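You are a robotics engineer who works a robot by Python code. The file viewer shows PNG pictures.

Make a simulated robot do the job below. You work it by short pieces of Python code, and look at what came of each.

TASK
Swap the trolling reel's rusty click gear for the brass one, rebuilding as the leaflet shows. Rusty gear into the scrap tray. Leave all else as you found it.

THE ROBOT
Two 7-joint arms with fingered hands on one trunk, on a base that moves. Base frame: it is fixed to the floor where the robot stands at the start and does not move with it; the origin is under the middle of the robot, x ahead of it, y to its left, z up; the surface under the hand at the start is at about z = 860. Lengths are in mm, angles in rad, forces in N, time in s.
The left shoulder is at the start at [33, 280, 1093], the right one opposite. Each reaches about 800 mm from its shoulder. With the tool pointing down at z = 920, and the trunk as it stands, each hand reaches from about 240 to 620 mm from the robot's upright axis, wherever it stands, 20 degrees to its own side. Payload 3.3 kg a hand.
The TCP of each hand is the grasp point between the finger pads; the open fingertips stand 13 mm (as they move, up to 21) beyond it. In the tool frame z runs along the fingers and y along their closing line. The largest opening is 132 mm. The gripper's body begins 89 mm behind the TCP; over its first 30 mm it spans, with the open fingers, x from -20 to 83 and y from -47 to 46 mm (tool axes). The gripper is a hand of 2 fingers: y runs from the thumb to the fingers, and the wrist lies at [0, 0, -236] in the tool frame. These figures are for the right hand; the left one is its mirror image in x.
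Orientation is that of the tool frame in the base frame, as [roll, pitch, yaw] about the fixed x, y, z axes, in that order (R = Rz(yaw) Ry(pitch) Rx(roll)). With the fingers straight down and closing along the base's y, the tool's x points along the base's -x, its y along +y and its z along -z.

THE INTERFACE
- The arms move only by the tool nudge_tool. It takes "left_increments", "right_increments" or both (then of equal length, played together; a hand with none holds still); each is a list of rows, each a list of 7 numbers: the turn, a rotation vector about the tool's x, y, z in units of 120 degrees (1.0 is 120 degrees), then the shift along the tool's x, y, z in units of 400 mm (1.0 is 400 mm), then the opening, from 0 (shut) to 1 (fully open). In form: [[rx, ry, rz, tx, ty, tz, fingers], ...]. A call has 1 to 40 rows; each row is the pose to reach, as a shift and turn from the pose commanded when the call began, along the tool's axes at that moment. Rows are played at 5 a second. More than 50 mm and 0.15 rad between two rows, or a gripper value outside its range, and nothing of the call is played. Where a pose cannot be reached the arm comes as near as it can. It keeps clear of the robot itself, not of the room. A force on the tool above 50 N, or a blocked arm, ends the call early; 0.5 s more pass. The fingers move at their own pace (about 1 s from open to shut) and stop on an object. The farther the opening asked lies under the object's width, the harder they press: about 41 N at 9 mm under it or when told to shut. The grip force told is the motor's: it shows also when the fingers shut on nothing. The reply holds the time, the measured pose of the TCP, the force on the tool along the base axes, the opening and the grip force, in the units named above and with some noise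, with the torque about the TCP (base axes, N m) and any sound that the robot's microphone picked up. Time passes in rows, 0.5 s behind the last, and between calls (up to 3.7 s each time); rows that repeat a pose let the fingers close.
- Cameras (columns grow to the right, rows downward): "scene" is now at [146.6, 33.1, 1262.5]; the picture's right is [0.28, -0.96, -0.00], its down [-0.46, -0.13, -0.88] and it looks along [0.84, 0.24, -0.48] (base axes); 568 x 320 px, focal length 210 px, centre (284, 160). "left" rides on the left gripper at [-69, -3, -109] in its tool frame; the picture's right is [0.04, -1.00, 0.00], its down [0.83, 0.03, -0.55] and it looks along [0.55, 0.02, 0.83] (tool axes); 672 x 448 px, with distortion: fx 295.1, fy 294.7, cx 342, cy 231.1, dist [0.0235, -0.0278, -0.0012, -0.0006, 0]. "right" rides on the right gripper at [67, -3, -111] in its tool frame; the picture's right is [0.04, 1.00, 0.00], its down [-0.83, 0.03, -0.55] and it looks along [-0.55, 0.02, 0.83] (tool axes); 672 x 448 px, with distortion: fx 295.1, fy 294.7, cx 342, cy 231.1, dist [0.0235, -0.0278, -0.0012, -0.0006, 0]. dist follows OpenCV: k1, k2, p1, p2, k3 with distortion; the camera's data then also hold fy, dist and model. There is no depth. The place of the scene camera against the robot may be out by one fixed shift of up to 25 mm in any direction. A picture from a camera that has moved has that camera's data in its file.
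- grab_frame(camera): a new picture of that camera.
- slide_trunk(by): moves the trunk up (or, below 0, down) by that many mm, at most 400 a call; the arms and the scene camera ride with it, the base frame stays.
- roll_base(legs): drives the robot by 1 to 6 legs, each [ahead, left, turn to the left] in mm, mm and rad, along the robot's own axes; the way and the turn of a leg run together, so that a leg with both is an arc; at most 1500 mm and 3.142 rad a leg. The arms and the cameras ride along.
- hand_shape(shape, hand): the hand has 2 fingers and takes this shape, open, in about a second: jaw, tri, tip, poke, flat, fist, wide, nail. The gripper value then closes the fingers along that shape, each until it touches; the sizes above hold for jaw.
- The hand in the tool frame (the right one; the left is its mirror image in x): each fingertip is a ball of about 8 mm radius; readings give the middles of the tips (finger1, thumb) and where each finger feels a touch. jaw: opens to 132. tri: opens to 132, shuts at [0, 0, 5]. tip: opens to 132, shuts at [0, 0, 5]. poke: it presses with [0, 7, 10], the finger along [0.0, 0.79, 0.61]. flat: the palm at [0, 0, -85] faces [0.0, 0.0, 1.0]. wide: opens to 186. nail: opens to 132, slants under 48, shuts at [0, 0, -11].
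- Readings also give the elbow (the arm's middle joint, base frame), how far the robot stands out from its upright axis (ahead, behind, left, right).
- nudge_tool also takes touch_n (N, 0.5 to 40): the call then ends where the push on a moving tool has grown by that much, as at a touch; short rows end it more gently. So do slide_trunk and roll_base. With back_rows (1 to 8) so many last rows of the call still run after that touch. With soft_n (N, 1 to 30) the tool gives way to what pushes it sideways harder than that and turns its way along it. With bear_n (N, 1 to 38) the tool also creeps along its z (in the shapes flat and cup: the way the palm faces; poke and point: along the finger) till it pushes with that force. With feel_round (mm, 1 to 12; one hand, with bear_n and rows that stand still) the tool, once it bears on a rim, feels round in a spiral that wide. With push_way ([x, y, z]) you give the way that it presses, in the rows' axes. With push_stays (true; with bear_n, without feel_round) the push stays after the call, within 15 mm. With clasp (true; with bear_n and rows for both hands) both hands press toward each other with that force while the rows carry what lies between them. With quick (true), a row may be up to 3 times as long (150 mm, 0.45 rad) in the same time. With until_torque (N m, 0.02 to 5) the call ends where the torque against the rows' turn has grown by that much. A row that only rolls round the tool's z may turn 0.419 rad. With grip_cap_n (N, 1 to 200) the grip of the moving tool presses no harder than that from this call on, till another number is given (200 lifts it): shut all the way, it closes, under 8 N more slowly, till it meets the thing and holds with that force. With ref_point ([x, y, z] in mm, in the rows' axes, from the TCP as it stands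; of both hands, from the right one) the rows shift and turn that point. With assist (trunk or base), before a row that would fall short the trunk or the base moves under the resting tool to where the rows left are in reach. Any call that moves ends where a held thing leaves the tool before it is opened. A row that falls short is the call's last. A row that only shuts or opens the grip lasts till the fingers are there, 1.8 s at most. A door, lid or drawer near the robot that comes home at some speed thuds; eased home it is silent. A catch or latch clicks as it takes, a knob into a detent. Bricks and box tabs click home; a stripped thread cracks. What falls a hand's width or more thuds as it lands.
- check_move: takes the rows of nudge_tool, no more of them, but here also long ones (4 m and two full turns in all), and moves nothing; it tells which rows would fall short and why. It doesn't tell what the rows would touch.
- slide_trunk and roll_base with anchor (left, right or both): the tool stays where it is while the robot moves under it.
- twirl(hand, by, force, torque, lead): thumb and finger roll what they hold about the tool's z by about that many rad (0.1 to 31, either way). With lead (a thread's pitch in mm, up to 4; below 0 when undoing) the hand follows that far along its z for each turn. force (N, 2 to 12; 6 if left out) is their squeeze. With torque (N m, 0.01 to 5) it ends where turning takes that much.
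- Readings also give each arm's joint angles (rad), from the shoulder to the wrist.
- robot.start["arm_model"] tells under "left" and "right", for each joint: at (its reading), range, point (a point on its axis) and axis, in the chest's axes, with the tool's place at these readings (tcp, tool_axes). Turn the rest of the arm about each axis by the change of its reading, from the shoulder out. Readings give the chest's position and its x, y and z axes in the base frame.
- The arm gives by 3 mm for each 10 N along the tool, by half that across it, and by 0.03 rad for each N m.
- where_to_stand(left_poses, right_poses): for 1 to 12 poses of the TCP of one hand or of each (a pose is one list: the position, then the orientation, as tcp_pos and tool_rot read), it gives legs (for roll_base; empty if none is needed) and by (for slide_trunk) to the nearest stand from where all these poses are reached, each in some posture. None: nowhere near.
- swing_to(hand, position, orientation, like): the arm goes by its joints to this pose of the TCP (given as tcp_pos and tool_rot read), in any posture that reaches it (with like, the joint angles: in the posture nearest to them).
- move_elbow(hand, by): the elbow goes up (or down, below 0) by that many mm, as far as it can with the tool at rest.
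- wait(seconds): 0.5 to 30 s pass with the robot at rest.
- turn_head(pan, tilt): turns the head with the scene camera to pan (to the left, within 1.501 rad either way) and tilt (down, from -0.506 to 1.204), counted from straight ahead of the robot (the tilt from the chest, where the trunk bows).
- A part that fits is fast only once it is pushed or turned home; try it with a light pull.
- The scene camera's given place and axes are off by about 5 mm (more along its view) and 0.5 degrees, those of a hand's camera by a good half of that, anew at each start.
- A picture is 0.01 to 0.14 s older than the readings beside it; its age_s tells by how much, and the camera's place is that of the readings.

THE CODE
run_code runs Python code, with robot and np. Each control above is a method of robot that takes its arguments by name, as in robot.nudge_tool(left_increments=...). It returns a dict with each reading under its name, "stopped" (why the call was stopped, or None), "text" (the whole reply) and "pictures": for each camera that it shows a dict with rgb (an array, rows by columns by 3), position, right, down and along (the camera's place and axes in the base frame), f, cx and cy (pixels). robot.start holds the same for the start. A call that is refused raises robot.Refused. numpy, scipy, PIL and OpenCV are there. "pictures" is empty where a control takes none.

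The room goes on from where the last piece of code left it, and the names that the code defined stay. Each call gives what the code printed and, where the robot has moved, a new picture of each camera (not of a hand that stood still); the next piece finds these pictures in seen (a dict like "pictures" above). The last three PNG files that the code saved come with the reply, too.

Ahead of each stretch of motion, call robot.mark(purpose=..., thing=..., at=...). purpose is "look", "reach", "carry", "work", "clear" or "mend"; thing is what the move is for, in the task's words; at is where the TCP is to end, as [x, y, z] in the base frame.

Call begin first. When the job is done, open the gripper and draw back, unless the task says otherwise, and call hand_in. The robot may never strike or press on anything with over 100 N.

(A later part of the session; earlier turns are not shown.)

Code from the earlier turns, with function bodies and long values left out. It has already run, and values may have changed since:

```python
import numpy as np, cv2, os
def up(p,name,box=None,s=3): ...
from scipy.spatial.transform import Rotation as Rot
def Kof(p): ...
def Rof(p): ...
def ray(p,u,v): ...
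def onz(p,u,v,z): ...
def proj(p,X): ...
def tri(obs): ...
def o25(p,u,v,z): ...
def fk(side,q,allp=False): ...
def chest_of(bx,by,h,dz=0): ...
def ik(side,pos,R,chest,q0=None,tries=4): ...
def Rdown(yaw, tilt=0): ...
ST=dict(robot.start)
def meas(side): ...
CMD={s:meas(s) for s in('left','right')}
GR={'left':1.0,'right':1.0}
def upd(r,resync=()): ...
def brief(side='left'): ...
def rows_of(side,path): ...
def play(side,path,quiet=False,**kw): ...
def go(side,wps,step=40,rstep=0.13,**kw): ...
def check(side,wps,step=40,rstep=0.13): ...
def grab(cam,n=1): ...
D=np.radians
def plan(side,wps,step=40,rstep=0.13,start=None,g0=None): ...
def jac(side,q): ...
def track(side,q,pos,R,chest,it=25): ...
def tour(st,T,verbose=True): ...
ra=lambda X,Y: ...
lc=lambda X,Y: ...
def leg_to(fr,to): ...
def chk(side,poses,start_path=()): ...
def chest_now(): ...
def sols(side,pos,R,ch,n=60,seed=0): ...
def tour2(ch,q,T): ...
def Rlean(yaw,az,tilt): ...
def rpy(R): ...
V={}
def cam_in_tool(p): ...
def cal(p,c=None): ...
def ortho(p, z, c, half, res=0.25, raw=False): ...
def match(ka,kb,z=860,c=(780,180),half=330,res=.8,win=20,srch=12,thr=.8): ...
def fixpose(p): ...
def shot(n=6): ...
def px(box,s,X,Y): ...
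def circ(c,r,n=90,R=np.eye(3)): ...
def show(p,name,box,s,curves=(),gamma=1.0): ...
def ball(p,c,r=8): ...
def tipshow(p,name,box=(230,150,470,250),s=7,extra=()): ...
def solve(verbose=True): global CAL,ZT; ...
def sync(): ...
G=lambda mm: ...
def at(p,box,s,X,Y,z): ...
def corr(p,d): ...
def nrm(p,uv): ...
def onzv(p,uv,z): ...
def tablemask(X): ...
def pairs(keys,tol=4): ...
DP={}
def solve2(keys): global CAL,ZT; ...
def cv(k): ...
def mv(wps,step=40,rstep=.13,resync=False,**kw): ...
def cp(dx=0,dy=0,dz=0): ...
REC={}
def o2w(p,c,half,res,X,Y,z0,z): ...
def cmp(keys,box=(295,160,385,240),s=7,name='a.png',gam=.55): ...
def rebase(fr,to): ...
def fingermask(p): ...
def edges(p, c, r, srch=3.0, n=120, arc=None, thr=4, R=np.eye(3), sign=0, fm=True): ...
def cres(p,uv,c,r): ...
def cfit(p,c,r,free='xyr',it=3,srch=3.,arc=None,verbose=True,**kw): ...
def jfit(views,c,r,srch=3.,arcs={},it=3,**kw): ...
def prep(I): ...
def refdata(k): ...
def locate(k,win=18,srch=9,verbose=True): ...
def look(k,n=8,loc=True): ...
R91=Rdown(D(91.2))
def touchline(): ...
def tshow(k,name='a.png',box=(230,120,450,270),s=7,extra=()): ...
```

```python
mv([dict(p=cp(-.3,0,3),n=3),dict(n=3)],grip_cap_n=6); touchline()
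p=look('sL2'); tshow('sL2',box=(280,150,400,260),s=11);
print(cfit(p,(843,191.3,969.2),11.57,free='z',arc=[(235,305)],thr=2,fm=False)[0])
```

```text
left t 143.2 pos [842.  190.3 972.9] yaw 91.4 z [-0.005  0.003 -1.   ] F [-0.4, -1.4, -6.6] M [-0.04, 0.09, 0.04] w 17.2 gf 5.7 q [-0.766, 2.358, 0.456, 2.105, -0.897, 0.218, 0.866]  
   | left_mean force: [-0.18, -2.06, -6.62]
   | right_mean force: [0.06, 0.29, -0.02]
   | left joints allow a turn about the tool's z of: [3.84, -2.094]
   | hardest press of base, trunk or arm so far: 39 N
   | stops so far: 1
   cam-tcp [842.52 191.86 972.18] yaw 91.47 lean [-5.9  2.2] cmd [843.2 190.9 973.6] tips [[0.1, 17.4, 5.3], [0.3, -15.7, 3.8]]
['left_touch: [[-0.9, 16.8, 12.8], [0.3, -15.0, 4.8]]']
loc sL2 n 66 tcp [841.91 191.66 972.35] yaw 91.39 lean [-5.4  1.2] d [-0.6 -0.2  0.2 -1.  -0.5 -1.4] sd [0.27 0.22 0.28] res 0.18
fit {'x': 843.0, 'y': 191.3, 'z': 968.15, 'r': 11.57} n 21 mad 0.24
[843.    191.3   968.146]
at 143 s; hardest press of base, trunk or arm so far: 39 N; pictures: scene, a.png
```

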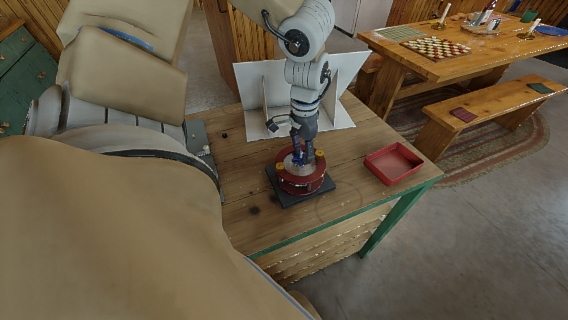

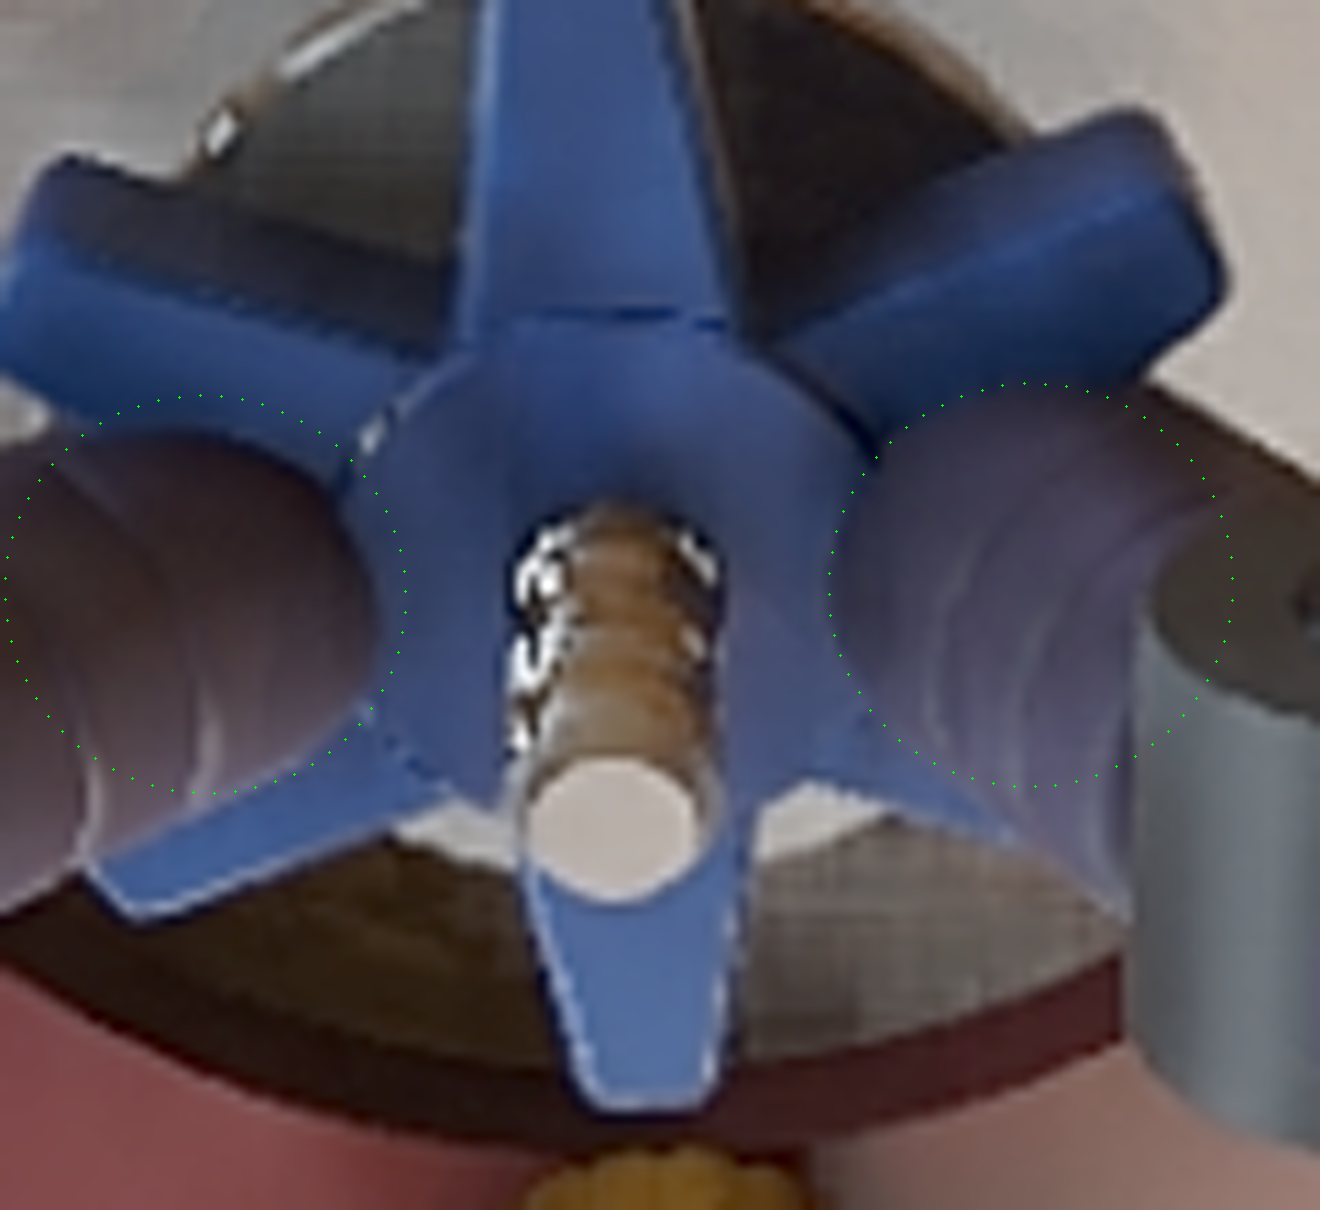

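```python
def yawof(R): return np.degrees(np.arctan2(R[1,0],R[0,0]))
def Rturn(deg): return Rot.from_euler('z',D(deg)).as_matrix()@CMD['left'][1]
robot.mark(purpose="work",thing="star",at=[843,191,971])
mv([dict(p=cp(.5,.3,-3),n=2),dict(R=Rturn(24),n=6)],grip_cap_n=14,until_torque=.9); touchline()
p=look('sT1'); tshow('sT1',box=(180,0,500,320),s=4,extra=[(np.array([[844.1,131.5,957],[841.7,251.4,957],[843,191.35,985.5]]),(255,0,0))]);
```

```text
left t 145.4 pos [844.  191.1 970.8] yaw 115.3 z [-0.001  0.003 -1.   ] F [-1.9, -2.5, -1.9] M [0.02, 0.0, -0.05] w 15.9 gf 14.0 q [-0.782, 2.342, 0.482, 2.101, -0.92, 0.215, 1.278]  
   | left joints allow a turn about the tool's z of: [4.189, -1.745]
   | hardest press of base, trunk or arm so far: 39 N
   | stops so far: 1
   cam-tcp [843.3  191.62 969.09] yaw 115.41 lean [-0.3  2.3] cmd [843.7 191.2 970.6] tips [[-0.5, 15.0, 4.8], [0.3, -15.7, 3.8]]
['left_touch: [[0.4, 14.0, 6.9], [0.2, -14.9, 5.8]]']
loc sT1 n 66 tcp [842.94 191.43 970.82] yaw 115.38 lean [-0.3  3.5] d [-0.4 -0.2  1.7  1.2 -0.  -0.5] sd [0.28 0.18 0.28] res 0.16
at 145 s; hardest press of base, trunk or arm so far: 39 N; pictures: scene, left, a.png
```

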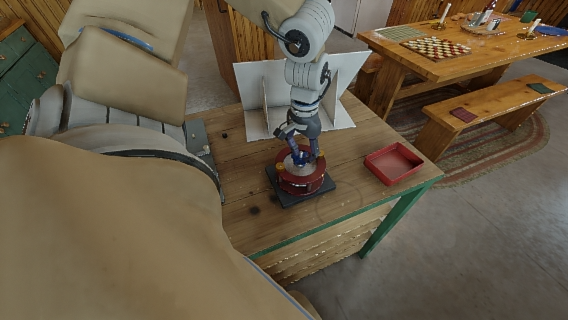

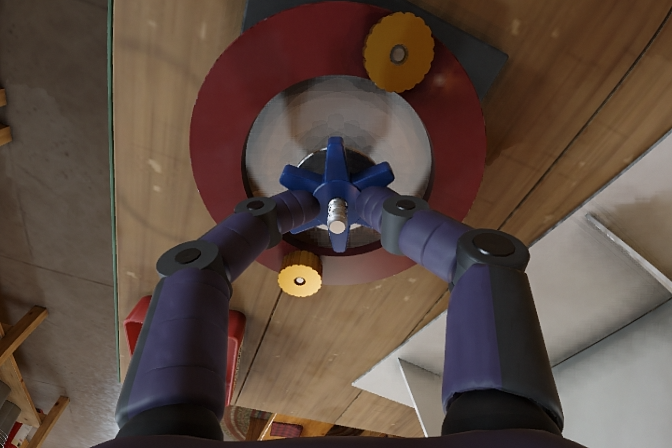

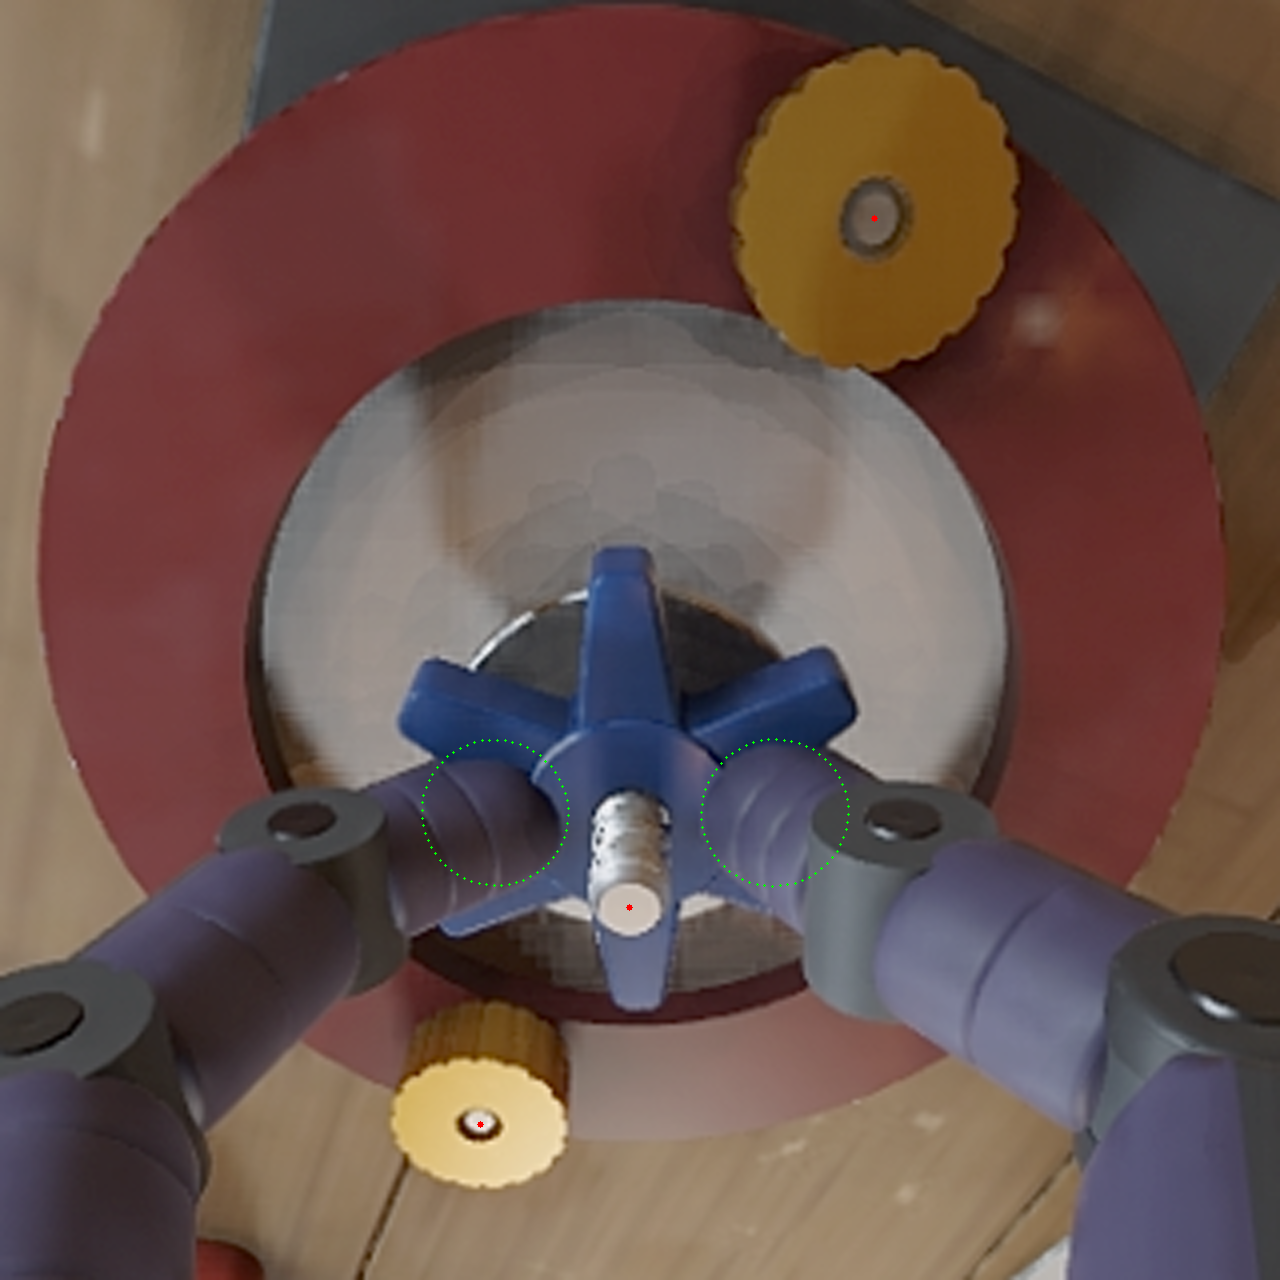

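```python
def rows_of(side,path):
    p0,R0=CMD[side]; out=[]; prev=np.zeros(3)
    for p,R,g in path:
        rv=Rot.from_matrix(R0.T@R).as_rotvec(); a=np.linalg.norm(rv)
        if a>1e-6:
            alt=rv/a*(a-2*np.pi)
            if np.linalg.norm(alt-prev)<np.linalg.norm(rv-prev): rv=alt
        prev=rv; out.append([float(x) for x in np.r_[rv/(2*np.pi/3),R0.T@(p-p0)/400,np.clip(g,0,1)]])
    return out
def roll(deg,dz=0,g=None,per=20,start=None,dxy=(0,0)):
    p0,R0=start or CMD['left']; n=int(np.ceil(abs(deg)/per-1e-6)); g=GR['left'] if g is None else g
    return [(p0+np.array([dxy[0],dxy[1],dz])*i/n,R0@Rot.from_rotvec([0,0,-D(deg)*i/n]).as_matrix(),g) for i in range(1,n+1)]
def hold(path,n=1,g=None): return path+[(path[-1][0],path[-1][1],path[-1][2] if g is None else g)]*n
def starz(k):
    p=cv(k); y=yawof(p['R']); return cfit(p,(843,191.3,starz.z),11.57,free='z',arc=[(y+145,y+215)],thr=2,fm=False,srch=2.5)[0][2]
starz.z=969
play('left',hold(roll(90,.7,per=15),2),grip_cap_n=10); touchline()
p=look('sT2'); starz('sT2'); tshow('sT2',box=(280,120,400,260),s=9);
```

```text
left t 147.0 pos [844.  190.8 971.1] yaw -154.6 z [-0.002  0.001 -1.   ] F [-2.3, -2.5, 0.6] M [-0.06, 0.02, -0.05] w 15.2 gf 9.8 q [-0.836, 2.283, 0.599, 2.094, -1.028, 0.201, 2.833]  
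   | left_mean force: [-2.02, -2.02, 0.34]
   | right_mean force: [-0.43, 0.3, -0.11]
   | left joints allow a turn about the tool's z of: [5.76, -0.175]
   | hardest press of base, trunk or arm so far: 39 N
   | stops so far: 1
['left_touch: [[-1.0, 13.2, 6.8], [0.0, -14.0, 4.6]]']
loc sT2 n 101 tcp [843.26 191.16 971.03] yaw 205.43 lean [-4.4  2. ] d [ 0.7  0.5  0.3  1.9  1.2 -0.5] sd [0.13 0.24 0.09] res 0.18
fit {'x': 843.0, 'y': 191.3, 'z': 969.11, 'r': 11.57} n 20 mad 0.05
at 147 s; hardest press of base, trunk or arm so far: 39 N; pictures: scene, left, a.png
```

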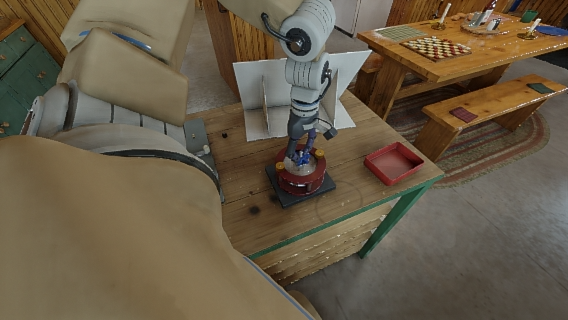

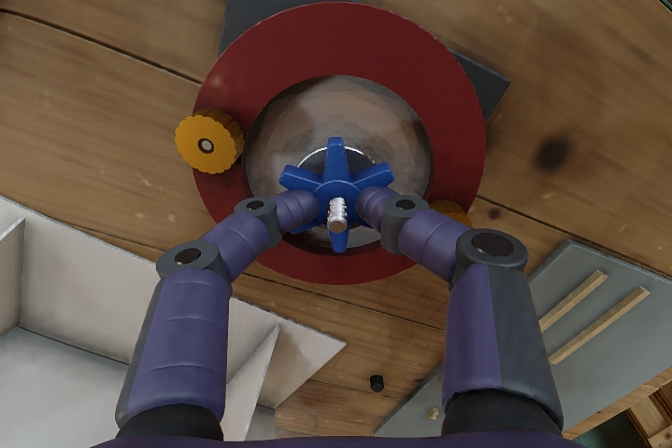

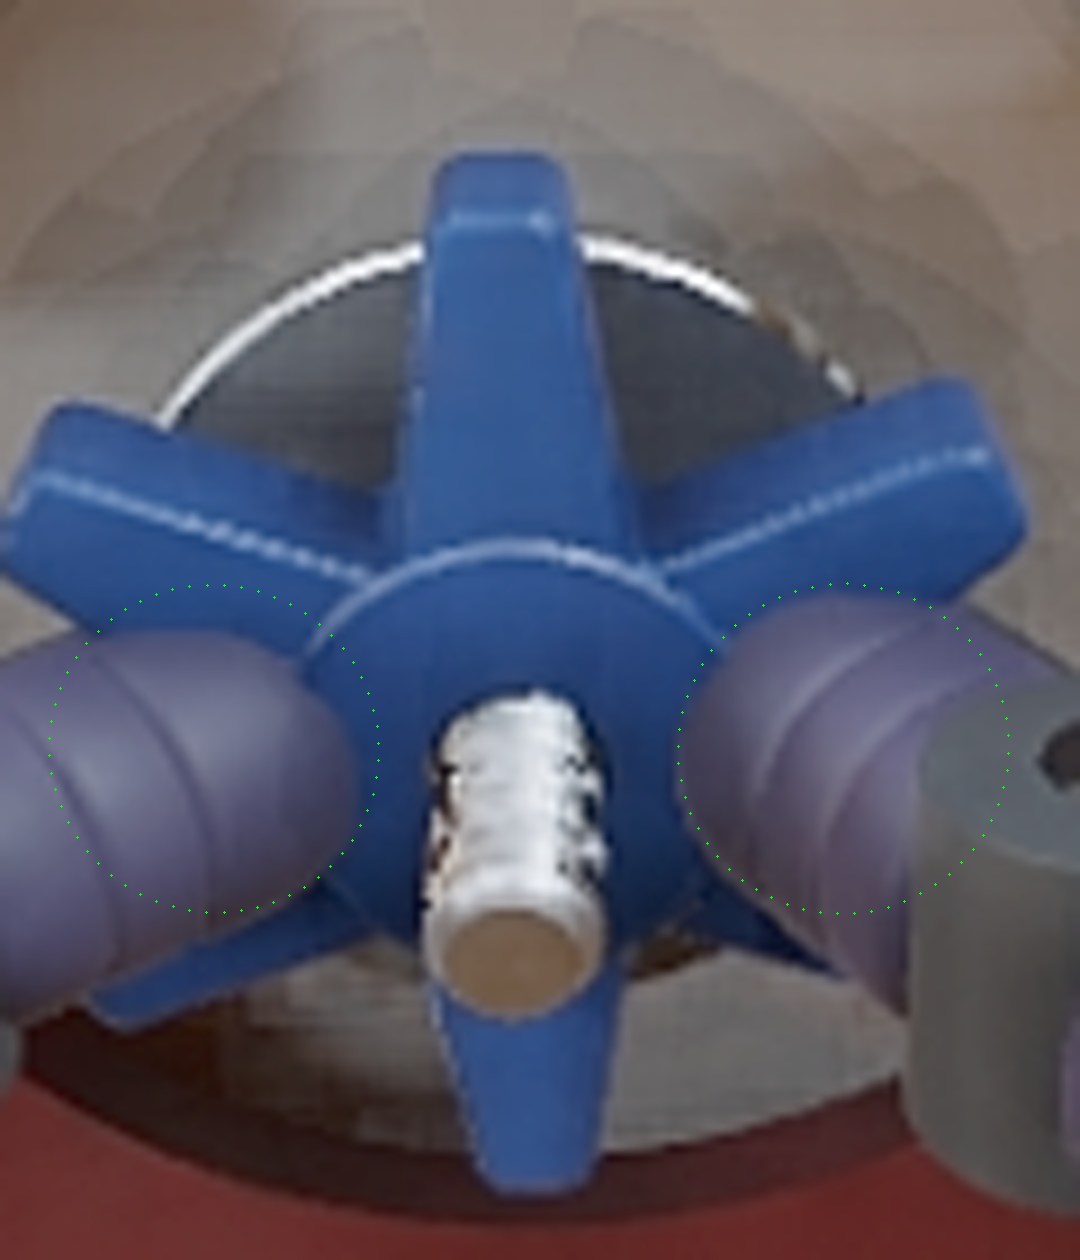

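```python
def stroke(deg,dz,gopen,per=23,per2=20,dxy=(0,0),dz0=0,**kw):
    p0,R0=CMD['left']
    a=[(p0,R0,gopen)]+roll(-deg,dz0,gopen,per,dxy=dxy); a=hold(a,1,0)
    b=roll(deg,dz,0,per2,start=a[-1][:2])
    return play('left',hold(a+b,2),**kw)
stroke(300,2.5,G(62),dxy=(-.3,-.3),grip_cap_n=8); touchline()
p=look('sT3'); starz.z=971.5; starz('sT3'); tshow('sT3',box=(280,120,400,260),s=9);
```

```text
left t 156.4 pos [842.6 191.2 973.7] yaw -154.5 z [-0.002  0.003 -1.   ] F [-1.4, -1.1, -0.2] M [-0.04, 0.01, -0.07] w 28.9 gf 8.0 q [-0.909, 2.222, 0.735, 2.087, -1.134, 0.182, 2.812]  
   | left_mean force: [-2.18, -0.55, -0.51]
   | right_mean force: [-0.01, -0.24, -0.03]
   | left joints allow a turn about the tool's z of: [5.76, -0.175]
   | hardest press of base, trunk or arm so far: 39 N
   | stops so far: 1
['left_touch: [[0.2, 17.6, 4.6], [-0.6, -18.0, 5.3]]']
loc sT3 n 104 tcp [843.36 191.44 973.89] yaw 205.50 lean [-0.8  6. ] d [-0.5  0.  -0.6  3.4  0.6 -1.7] sd [0.13 0.25 0.1 ] res 0.15
fit {'x': 843.0, 'y': 191.3, 'z': 970.09, 'r': 11.57} n 22 mad 0.05
at 156 s; hardest press of base, trunk or arm so far: 39 N; pictures: scene, left, a.png
```

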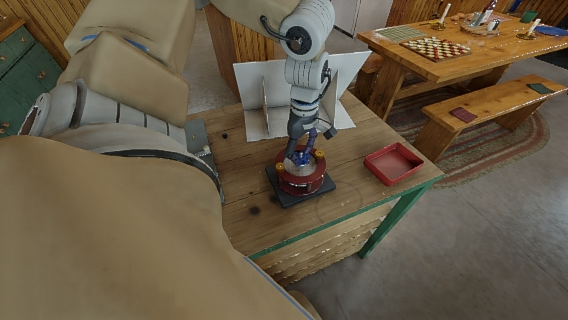

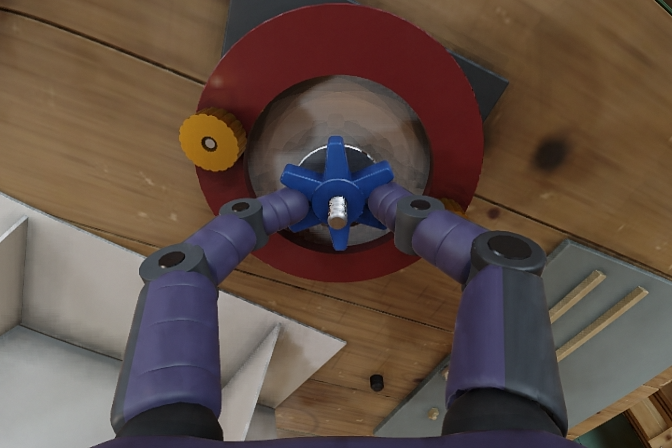

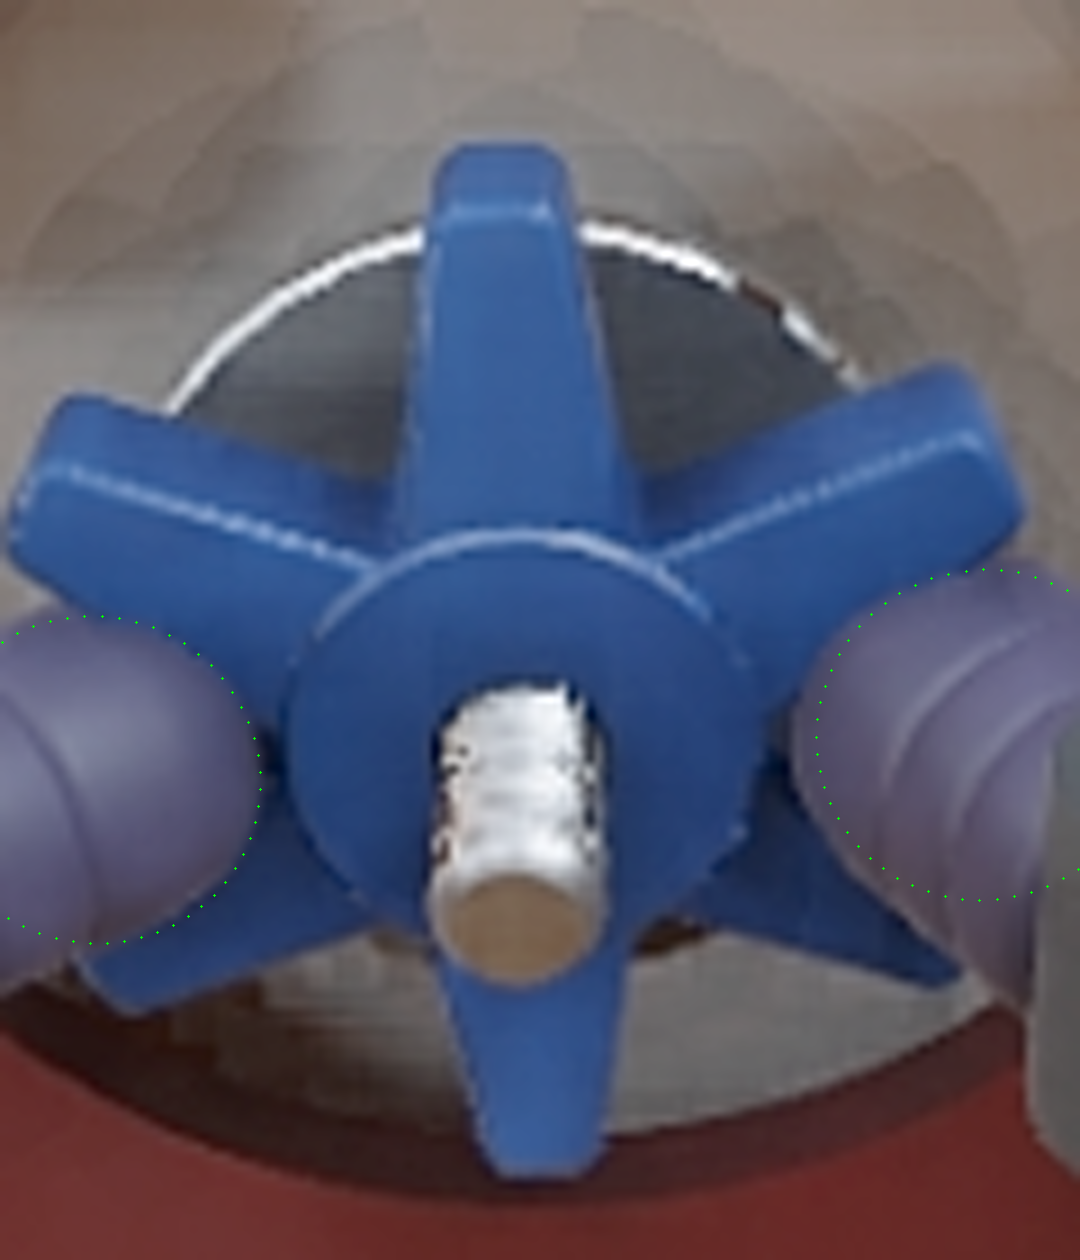

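```python
def stroke(deg,dz,gopen,per=23,per2=22,dxy=(0,0),dz0=0,pull=0,**kw):
    p0,R0=CMD['left']
    a=[(p0,R0,gopen)]+roll(-deg,dz0,gopen,per,dxy=dxy); a=hold(a,1,0)
    b=roll(deg,dz,0,per2,start=a[-1][:2])
    if pull: b.append((b[-1][0]+[0,0,pull],b[-1][1],0))
    return play('left',hold(a+b,2),**kw)
stroke(300,1.7,G(62),dxy=(-.3,0),dz0=-2,pull=2,grip_cap_n=8); touchline()
p=look('sT4'); starz.z=972; starz('sT4'); tshow('sT4',box=(280,120,400,260),s=9);
```

```text
left t 165.8 pos [842.6 191.  974. ] yaw -154.6 z [ 0.001  0.007 -1.   ] F [1.4, -1.8, -5.7] M [-0.05, -0.02, 0.01] w 26.8 gf 8.3 q [-0.899, 2.22, 0.719, 2.089, -1.122, 0.182, 2.808]  
   | left_mean force: [0.77, -1.93, -6.28]
   | right_mean force: [0.22, 0.02, -0.17]
   | left joints allow a turn about the tool's z of: [5.76, -0.175]
   | hardest press of base, trunk or arm so far: 39 N
   | stops so far: 1
['left_touch: [[0.4, 17.1, 5.0], [0.5, -17.1, 5.7]]']
loc sT4 n 108 tcp [843.29 191.2  974.17] yaw 205.40 lean [1.8 7.5] d [ 0.3  1.1  0.2  1.3  1.  -1.7] sd [0.13 0.24 0.09] res 0.15
fit {'x': 843.0, 'y': 191.3, 'z': 971.14, 'r': 11.57} n 21 mad 0.04
at 166 s; hardest press of base, trunk or arm so far: 39 N; pictures: scene, a.png
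```

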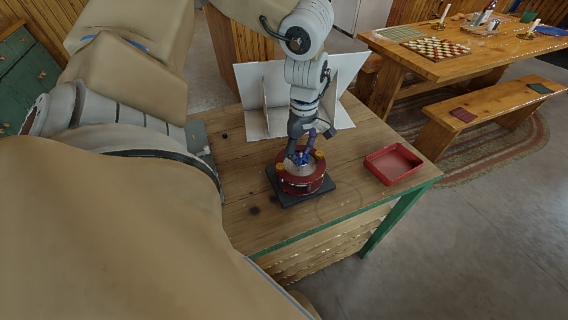

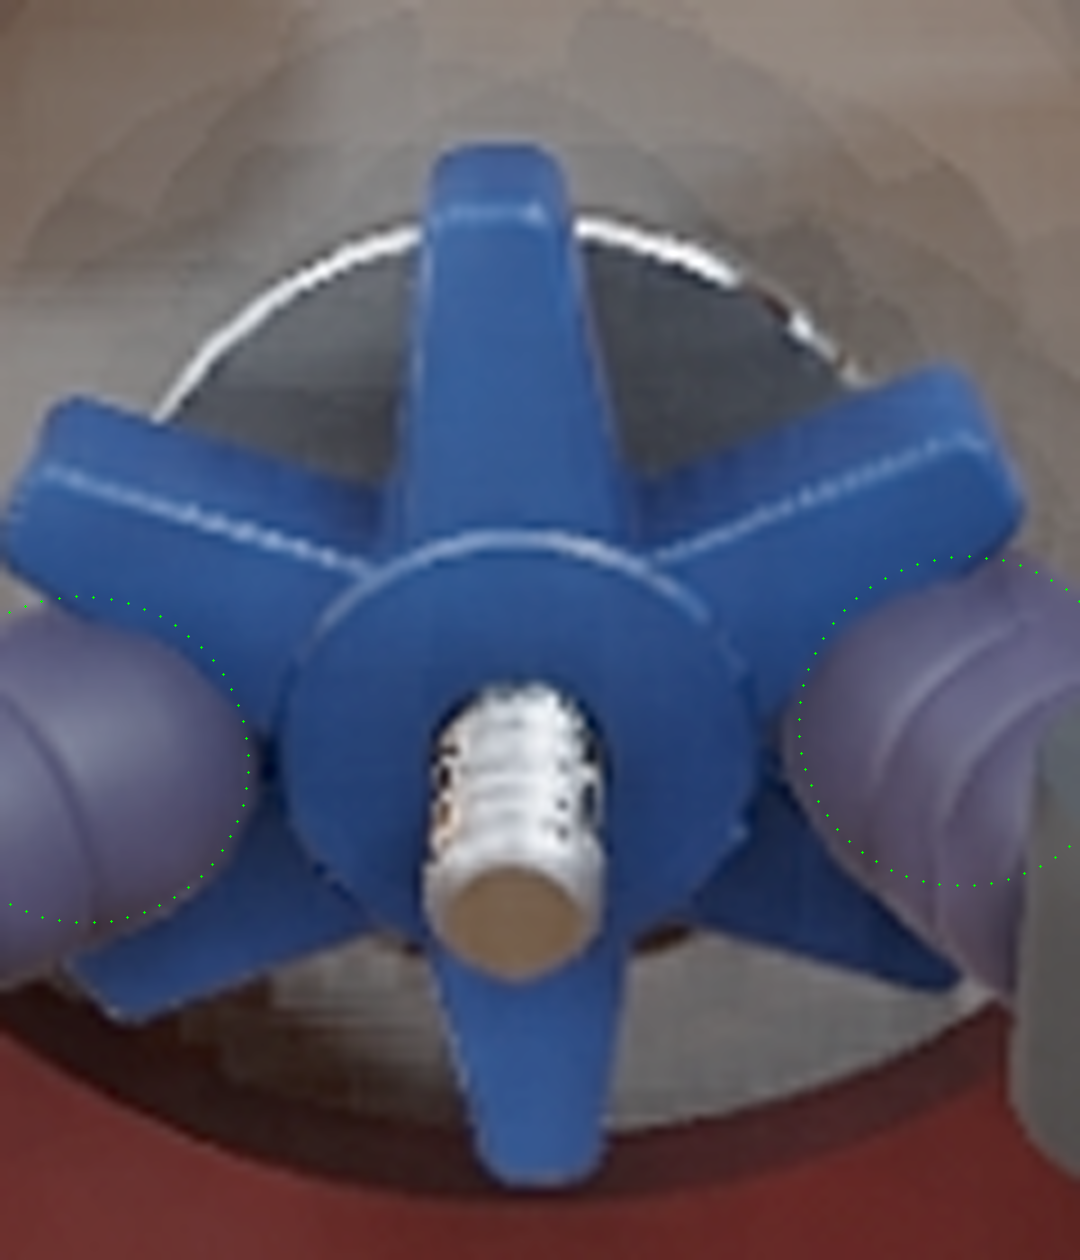

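```python
def meanF(): return np.array(ST.get('left_mean force',ST['left_wrist_force']))
tot=714
for i in range(3):
    stroke(300,1.05,G(62),dz0=-2.2,pull=2,grip_cap_n=8,quiet=True); tot+=300
    F=meanF(); print(tot,'F',F,'w',ST['left_gripper_width'],ST['stopped'],[l for l in ST['text'].split('\n') if 'heard' in l or '_touch' in l])
    p=look('sT5'); starz.z+=1; starz.z=starz('sT5')
    if F[2]>-2 or ST['stopped']: break
tshow('sT5',box=(280,120,400,260),s=9);
```

```text
1014 F [-0.13 -1.62 -2.88] w 27.3 None ['left_touch: [[0.4, 15.8, 4.9], [-0.8, -19.6, 4.8]]']
loc sT5 n 108 tcp [842.94 192.14 975.53] yaw 205.36 lean [0.8 6.1] d [-1.3 -0.3 -0.2  2.1  0.4 -0.7] sd [0.13 0.25 0.1 ] res 0.15
fit {'x': 843.0, 'y': 191.3, 'z': 972.19, 'r': 11.57} n 23 mad 0.03
1314 F [ 0.22 -0.96 -0.55] w 29.8 None ['left_touch: [[-0.3, 17.1, 4.4], [-0.7, -17.9, 3.7]]']
loc sT5 n 111 tcp [843.26 191.93 977.95] yaw 205.15 lean [-1.9  2.3] d [-0.1 -0.5  0.5  2.4  2.8 -1.2] sd [0.14 0.25 0.1 ] res 0.14
fit {'x': 843.0, 'y': 191.3, 'z': 972.94, 'r': 11.57} n 21 mad 0.08
at 186 s; hardest press of base, trunk or arm so far: 39 N; pictures: scene, left, a.png
```

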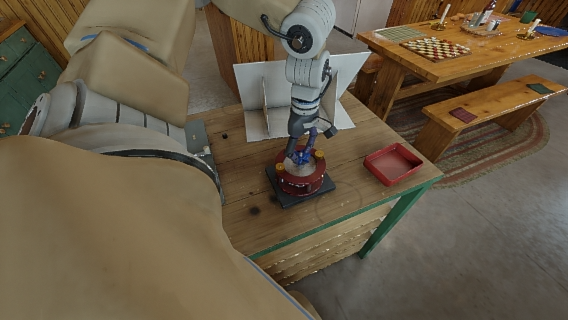

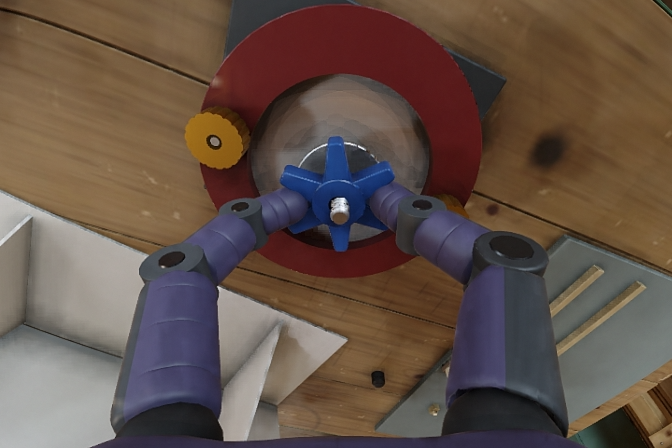

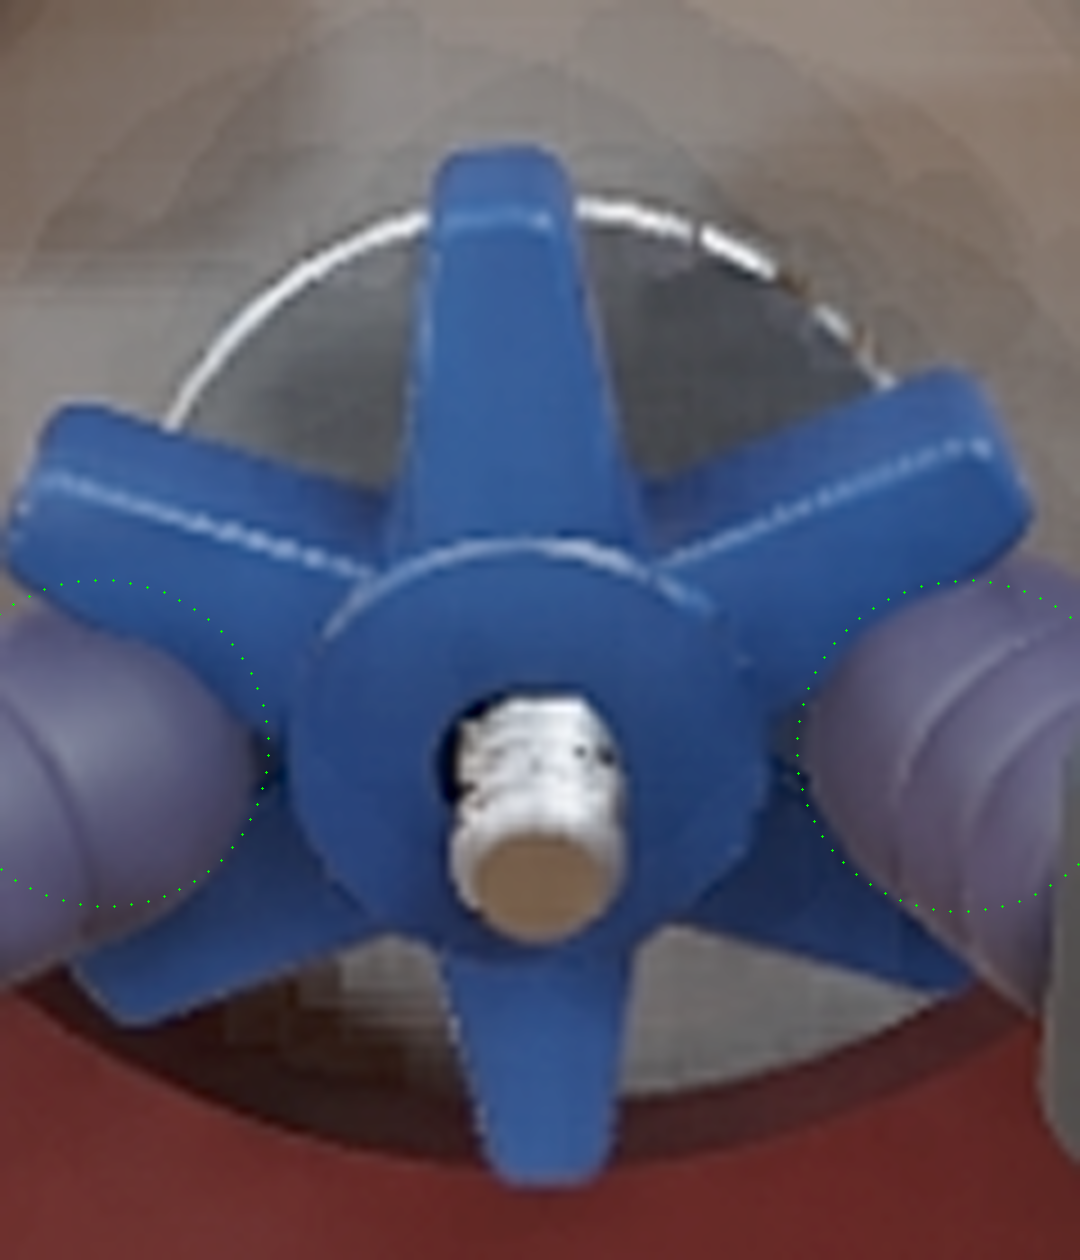

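```python
robot.mark(purpose="carry",thing="star",at=[625,-220,882])
mv([dict(p=cp(.2,-.6,26),n=7)],touch_n=5,grip_cap_n=6)
if not ST['stopped']:
    p=look('sUp'); 
    w=[dict(p=cp(dz=10),n=1),dict(p=[805,95,1010],R=Rdown(D(190))),dict(p=[715,-60,965],R=Rdown(D(165))),dict(p=[635,-205,920],R=Rdown(D(145.2))),dict(p=[625,-220,890],n=2)]
    t=check('left',w)
    if 'short' not in t:
        mv(w); look('sM',loc=False); cmp(['sUp','sM'],box=(280,130,400,260),s=6,gam=.8)
```

```text
left t 187.5 pos [ 843.6  189.3 1005.2] yaw -154.8 z [-0.002  0.001 -1.   ] F [0.3, -0.2, -0.3] M [-0.02, -0.01, 0.0] w 29.3 gf 2.5 q [-0.822, 2.222, 0.745, 2.1, -1.187, 0.258, 2.81]  
   | left joints allow a turn about the tool's z of: [5.76, -0.175]
   | hardest press of base, trunk or arm so far: 39 N
   | stops so far: 1
   cam-tcp [ 843.09  189.68 1003.44] yaw -154.80 lean [-2.2  1.1] cmd [ 843.3  190.3 1003.2] tips [[0.0, 21.1, 5.8], [0.1, -22.5, 4.4]]
loc sUp n 114 tcp [ 844.01  189.9  1004.06] yaw 205.11 lean [-2.3  3.1] d [ 0.9  0.2  0.6  2.   0.1 -1.6] sd [0.16 0.28 0.11] res 0.17
every row is in reach
left fingertips at the last pose, as now bent (base frame): [[637.0, -201.0, 883.0], [612.0, -237.0, 883.0]]
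left t 191.3 pos [ 624.6 -218.   888.9] yaw 144.7 z [ 0.005  0.004 -1.   ] F [-0.1, 1.1, -0.2] M [-0.03, 0.04, 0.02] w 28.3 gf 3.6 q [0.716, 2.086, -1.854, 1.578, -0.487, 0.382, 0.36]  
   | left joints allow a turn about the tool's z of: [3.84, -3.142]
   | hardest press of base, trunk or arm so far: 39 N
   | stops so far: 1
   cam-tcp [ 622.41 -217.86  888.13] yaw 144.93 lean [6.2 5.6] cmd [ 625. -220.  890.] tips [[0.0, 20.6, 4.9], [-0.9, -22.3, 4.6]]
at 191 s; hardest press of base, trunk or arm so far: 39 N; pictures: scene, left, a.png
```

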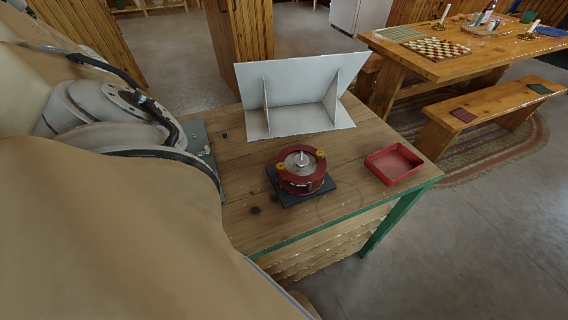

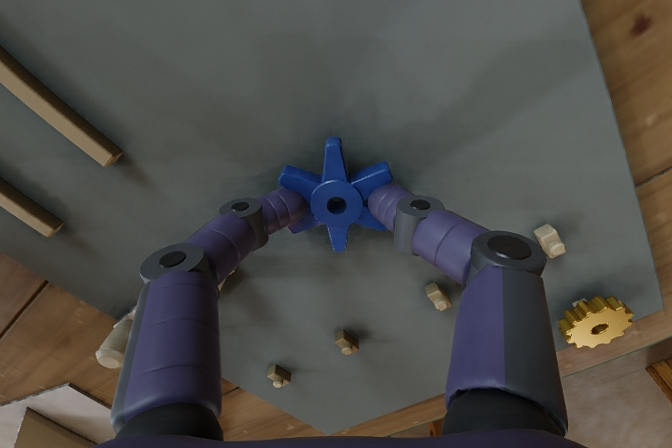

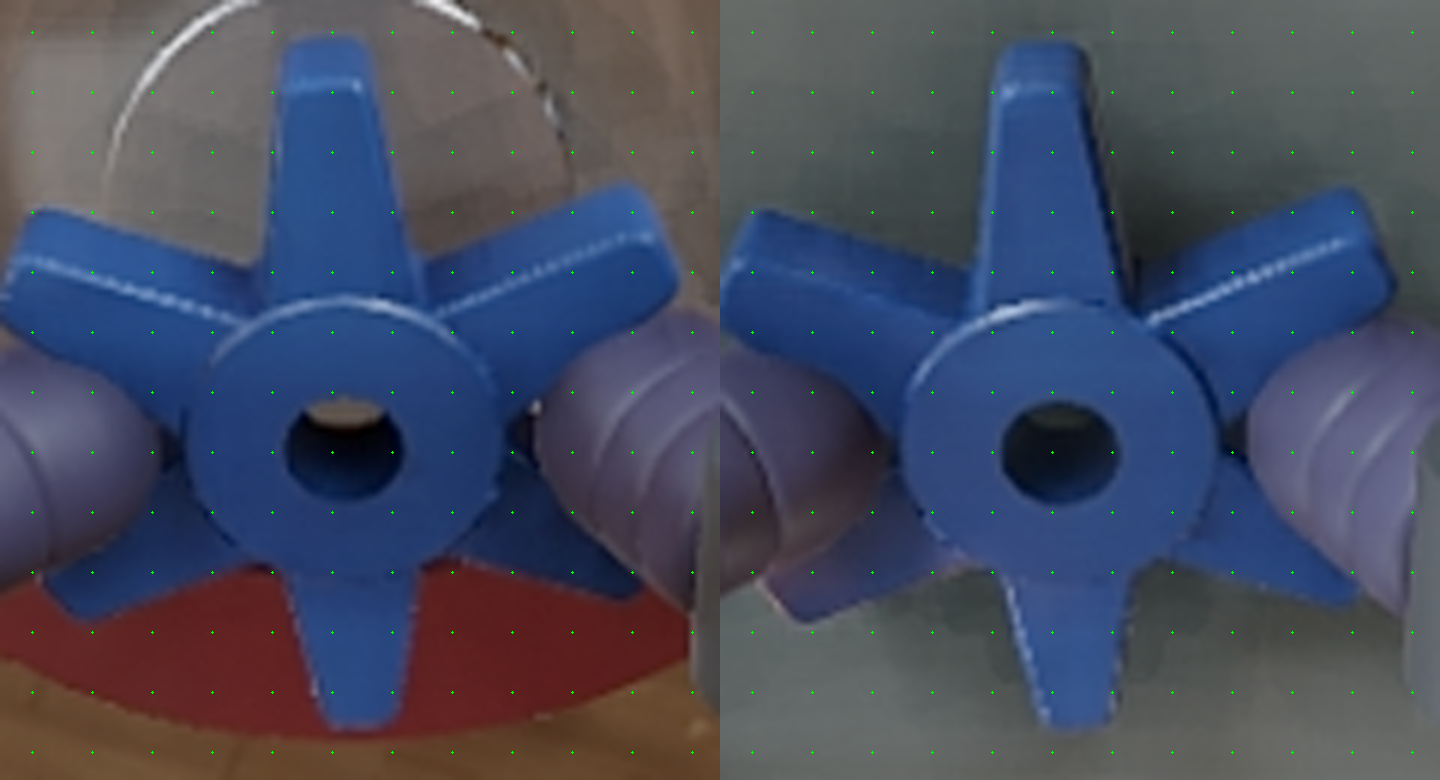

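```python
mv([dict(p=cp(dz=-13),n=8)],touch_n=2); look('sD',loc=False)
REC['star']=dict(park=V['sD']['tcp'].copy(),yaw=yawof(V['sD']['R']))
if ST['stopped']:
    robot.mark(purpose="clear",thing="star",at=[625,-220,915])
    mv([dict(p=cp(dz=.5),g=G(58),n=1),dict(n=1),dict(p=cp(dz=30),n=2)]); look('sU',loc=False)
    robot.mark(purpose="reach",thing="steel washer",at=[843,191,960])
    w=[dict(p=[715,-60,975],R=Rdown(D(125))),dict(p=[805,95,1010],R=Rdown(D(105))),dict(p=[843.5,191,1006],R=R91),dict(p=[844,190.5,975],n=2),dict(n=1)]
    t=check('left',w)
    if 'short' not in t:
        mv(w); p=look('w1',10); tshow('w1',box=(250,110,430,260),s=8); up(V['sU'],'b.png',None,2.5)
```

```text
left t 192.8 pos [ 624.  -218.7  883.4] yaw 145.0 z [ 0.003  0.003 -1.   ] F [-0.5, 0.5, -0.4] M [0.01, -0.03, -0.02] w 29.0 gf 3.2 q [0.723, 2.075, -1.868, 1.574, -0.478, 0.374, 0.365] STOP stopped in row 5 (left hand): the force on the tool changed by as much as was asked; the commanded pose now lies on the row's line, as far along as the tool got
   | left joints allow a turn about the tool's z of: [3.84, -3.142]
   | hardest press of base, trunk or arm so far: 39 N
   | stops so far: 1
   | stopped in row 5 (left hand): the force on the tool changed by as much as was asked; the commanded pose now lies on the row's line, as far along as the tool got
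   cam-tcp [ 624.2  -219.14  884.09] yaw 145.02 lean [3.  2.9] cmd [ 624.  -218.7  883.4] tips [[-0.5, 22.2, 6.0], [-0.9, -22.3, 4.6]]
left t 194.9 pos [ 624.5 -218.5  914.2] yaw 145.0 z [ 0.003  0.003 -1.   ] F [0.5, -1.1, -1.0] M [0.02, 0.01, -0.02] w 58.5 gf 0.1 q [0.672, 2.152, -1.775, 1.621, -0.532, 0.407, 0.354]  
   | left joints allow a turn about the tool's z of: [4.014, -2.967]
   | hardest press of base, trunk or arm so far: 39 N
   | stops so far: 1
   cam-tcp [ 624.49 -218.65  914.73] yaw 145.00 lean [ 3.7 -0.2] cmd [ 624.  -218.7  913.4] tips [[0.3, 37.6, 4.9], [0.7, -38.2, 5.5]]
every row is in reach
left fingertips at the last pose, as now bent (base frame): [[881.0, 192.0, 970.0], [806.0, 190.0, 970.0]]
left t 198.4 pos [842.1 190.7 976.6] yaw 91.2 z [-0.001 -0.    -1.   ] F [-0.3, -0.2, 0.7] M [0.02, 0.04, 0.01] w 58.5 gf 0.0 q [-0.742, 2.374, 0.422, 2.101, -0.871, 0.239, 0.86]  
   | left joints allow a turn about the tool's z of: [3.84, -2.094]
   | hardest press of base, trunk or arm so far: 39 N
   | stops so far: 1
   cam-tcp [843.28 191.18 975.24] yaw 91.23 lean [-1.5 -1.3] cmd [844.  190.5 975. ] tips [[0.3, 37.6, 4.9], [0.7, -38.2, 5.5]]
loc w1 n 73 tcp [842.17 191.35 976.19] yaw 91.27 lean [-1.6  0.1] d [-1.1  0.2  0.9  1.4  0.   0.6] sd [0.25 0.19 0.22] res 0.10
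at 198 s; hardest press of base, trunk or arm so far: 39 N; pictures: scene, left, a.png, b.png
```

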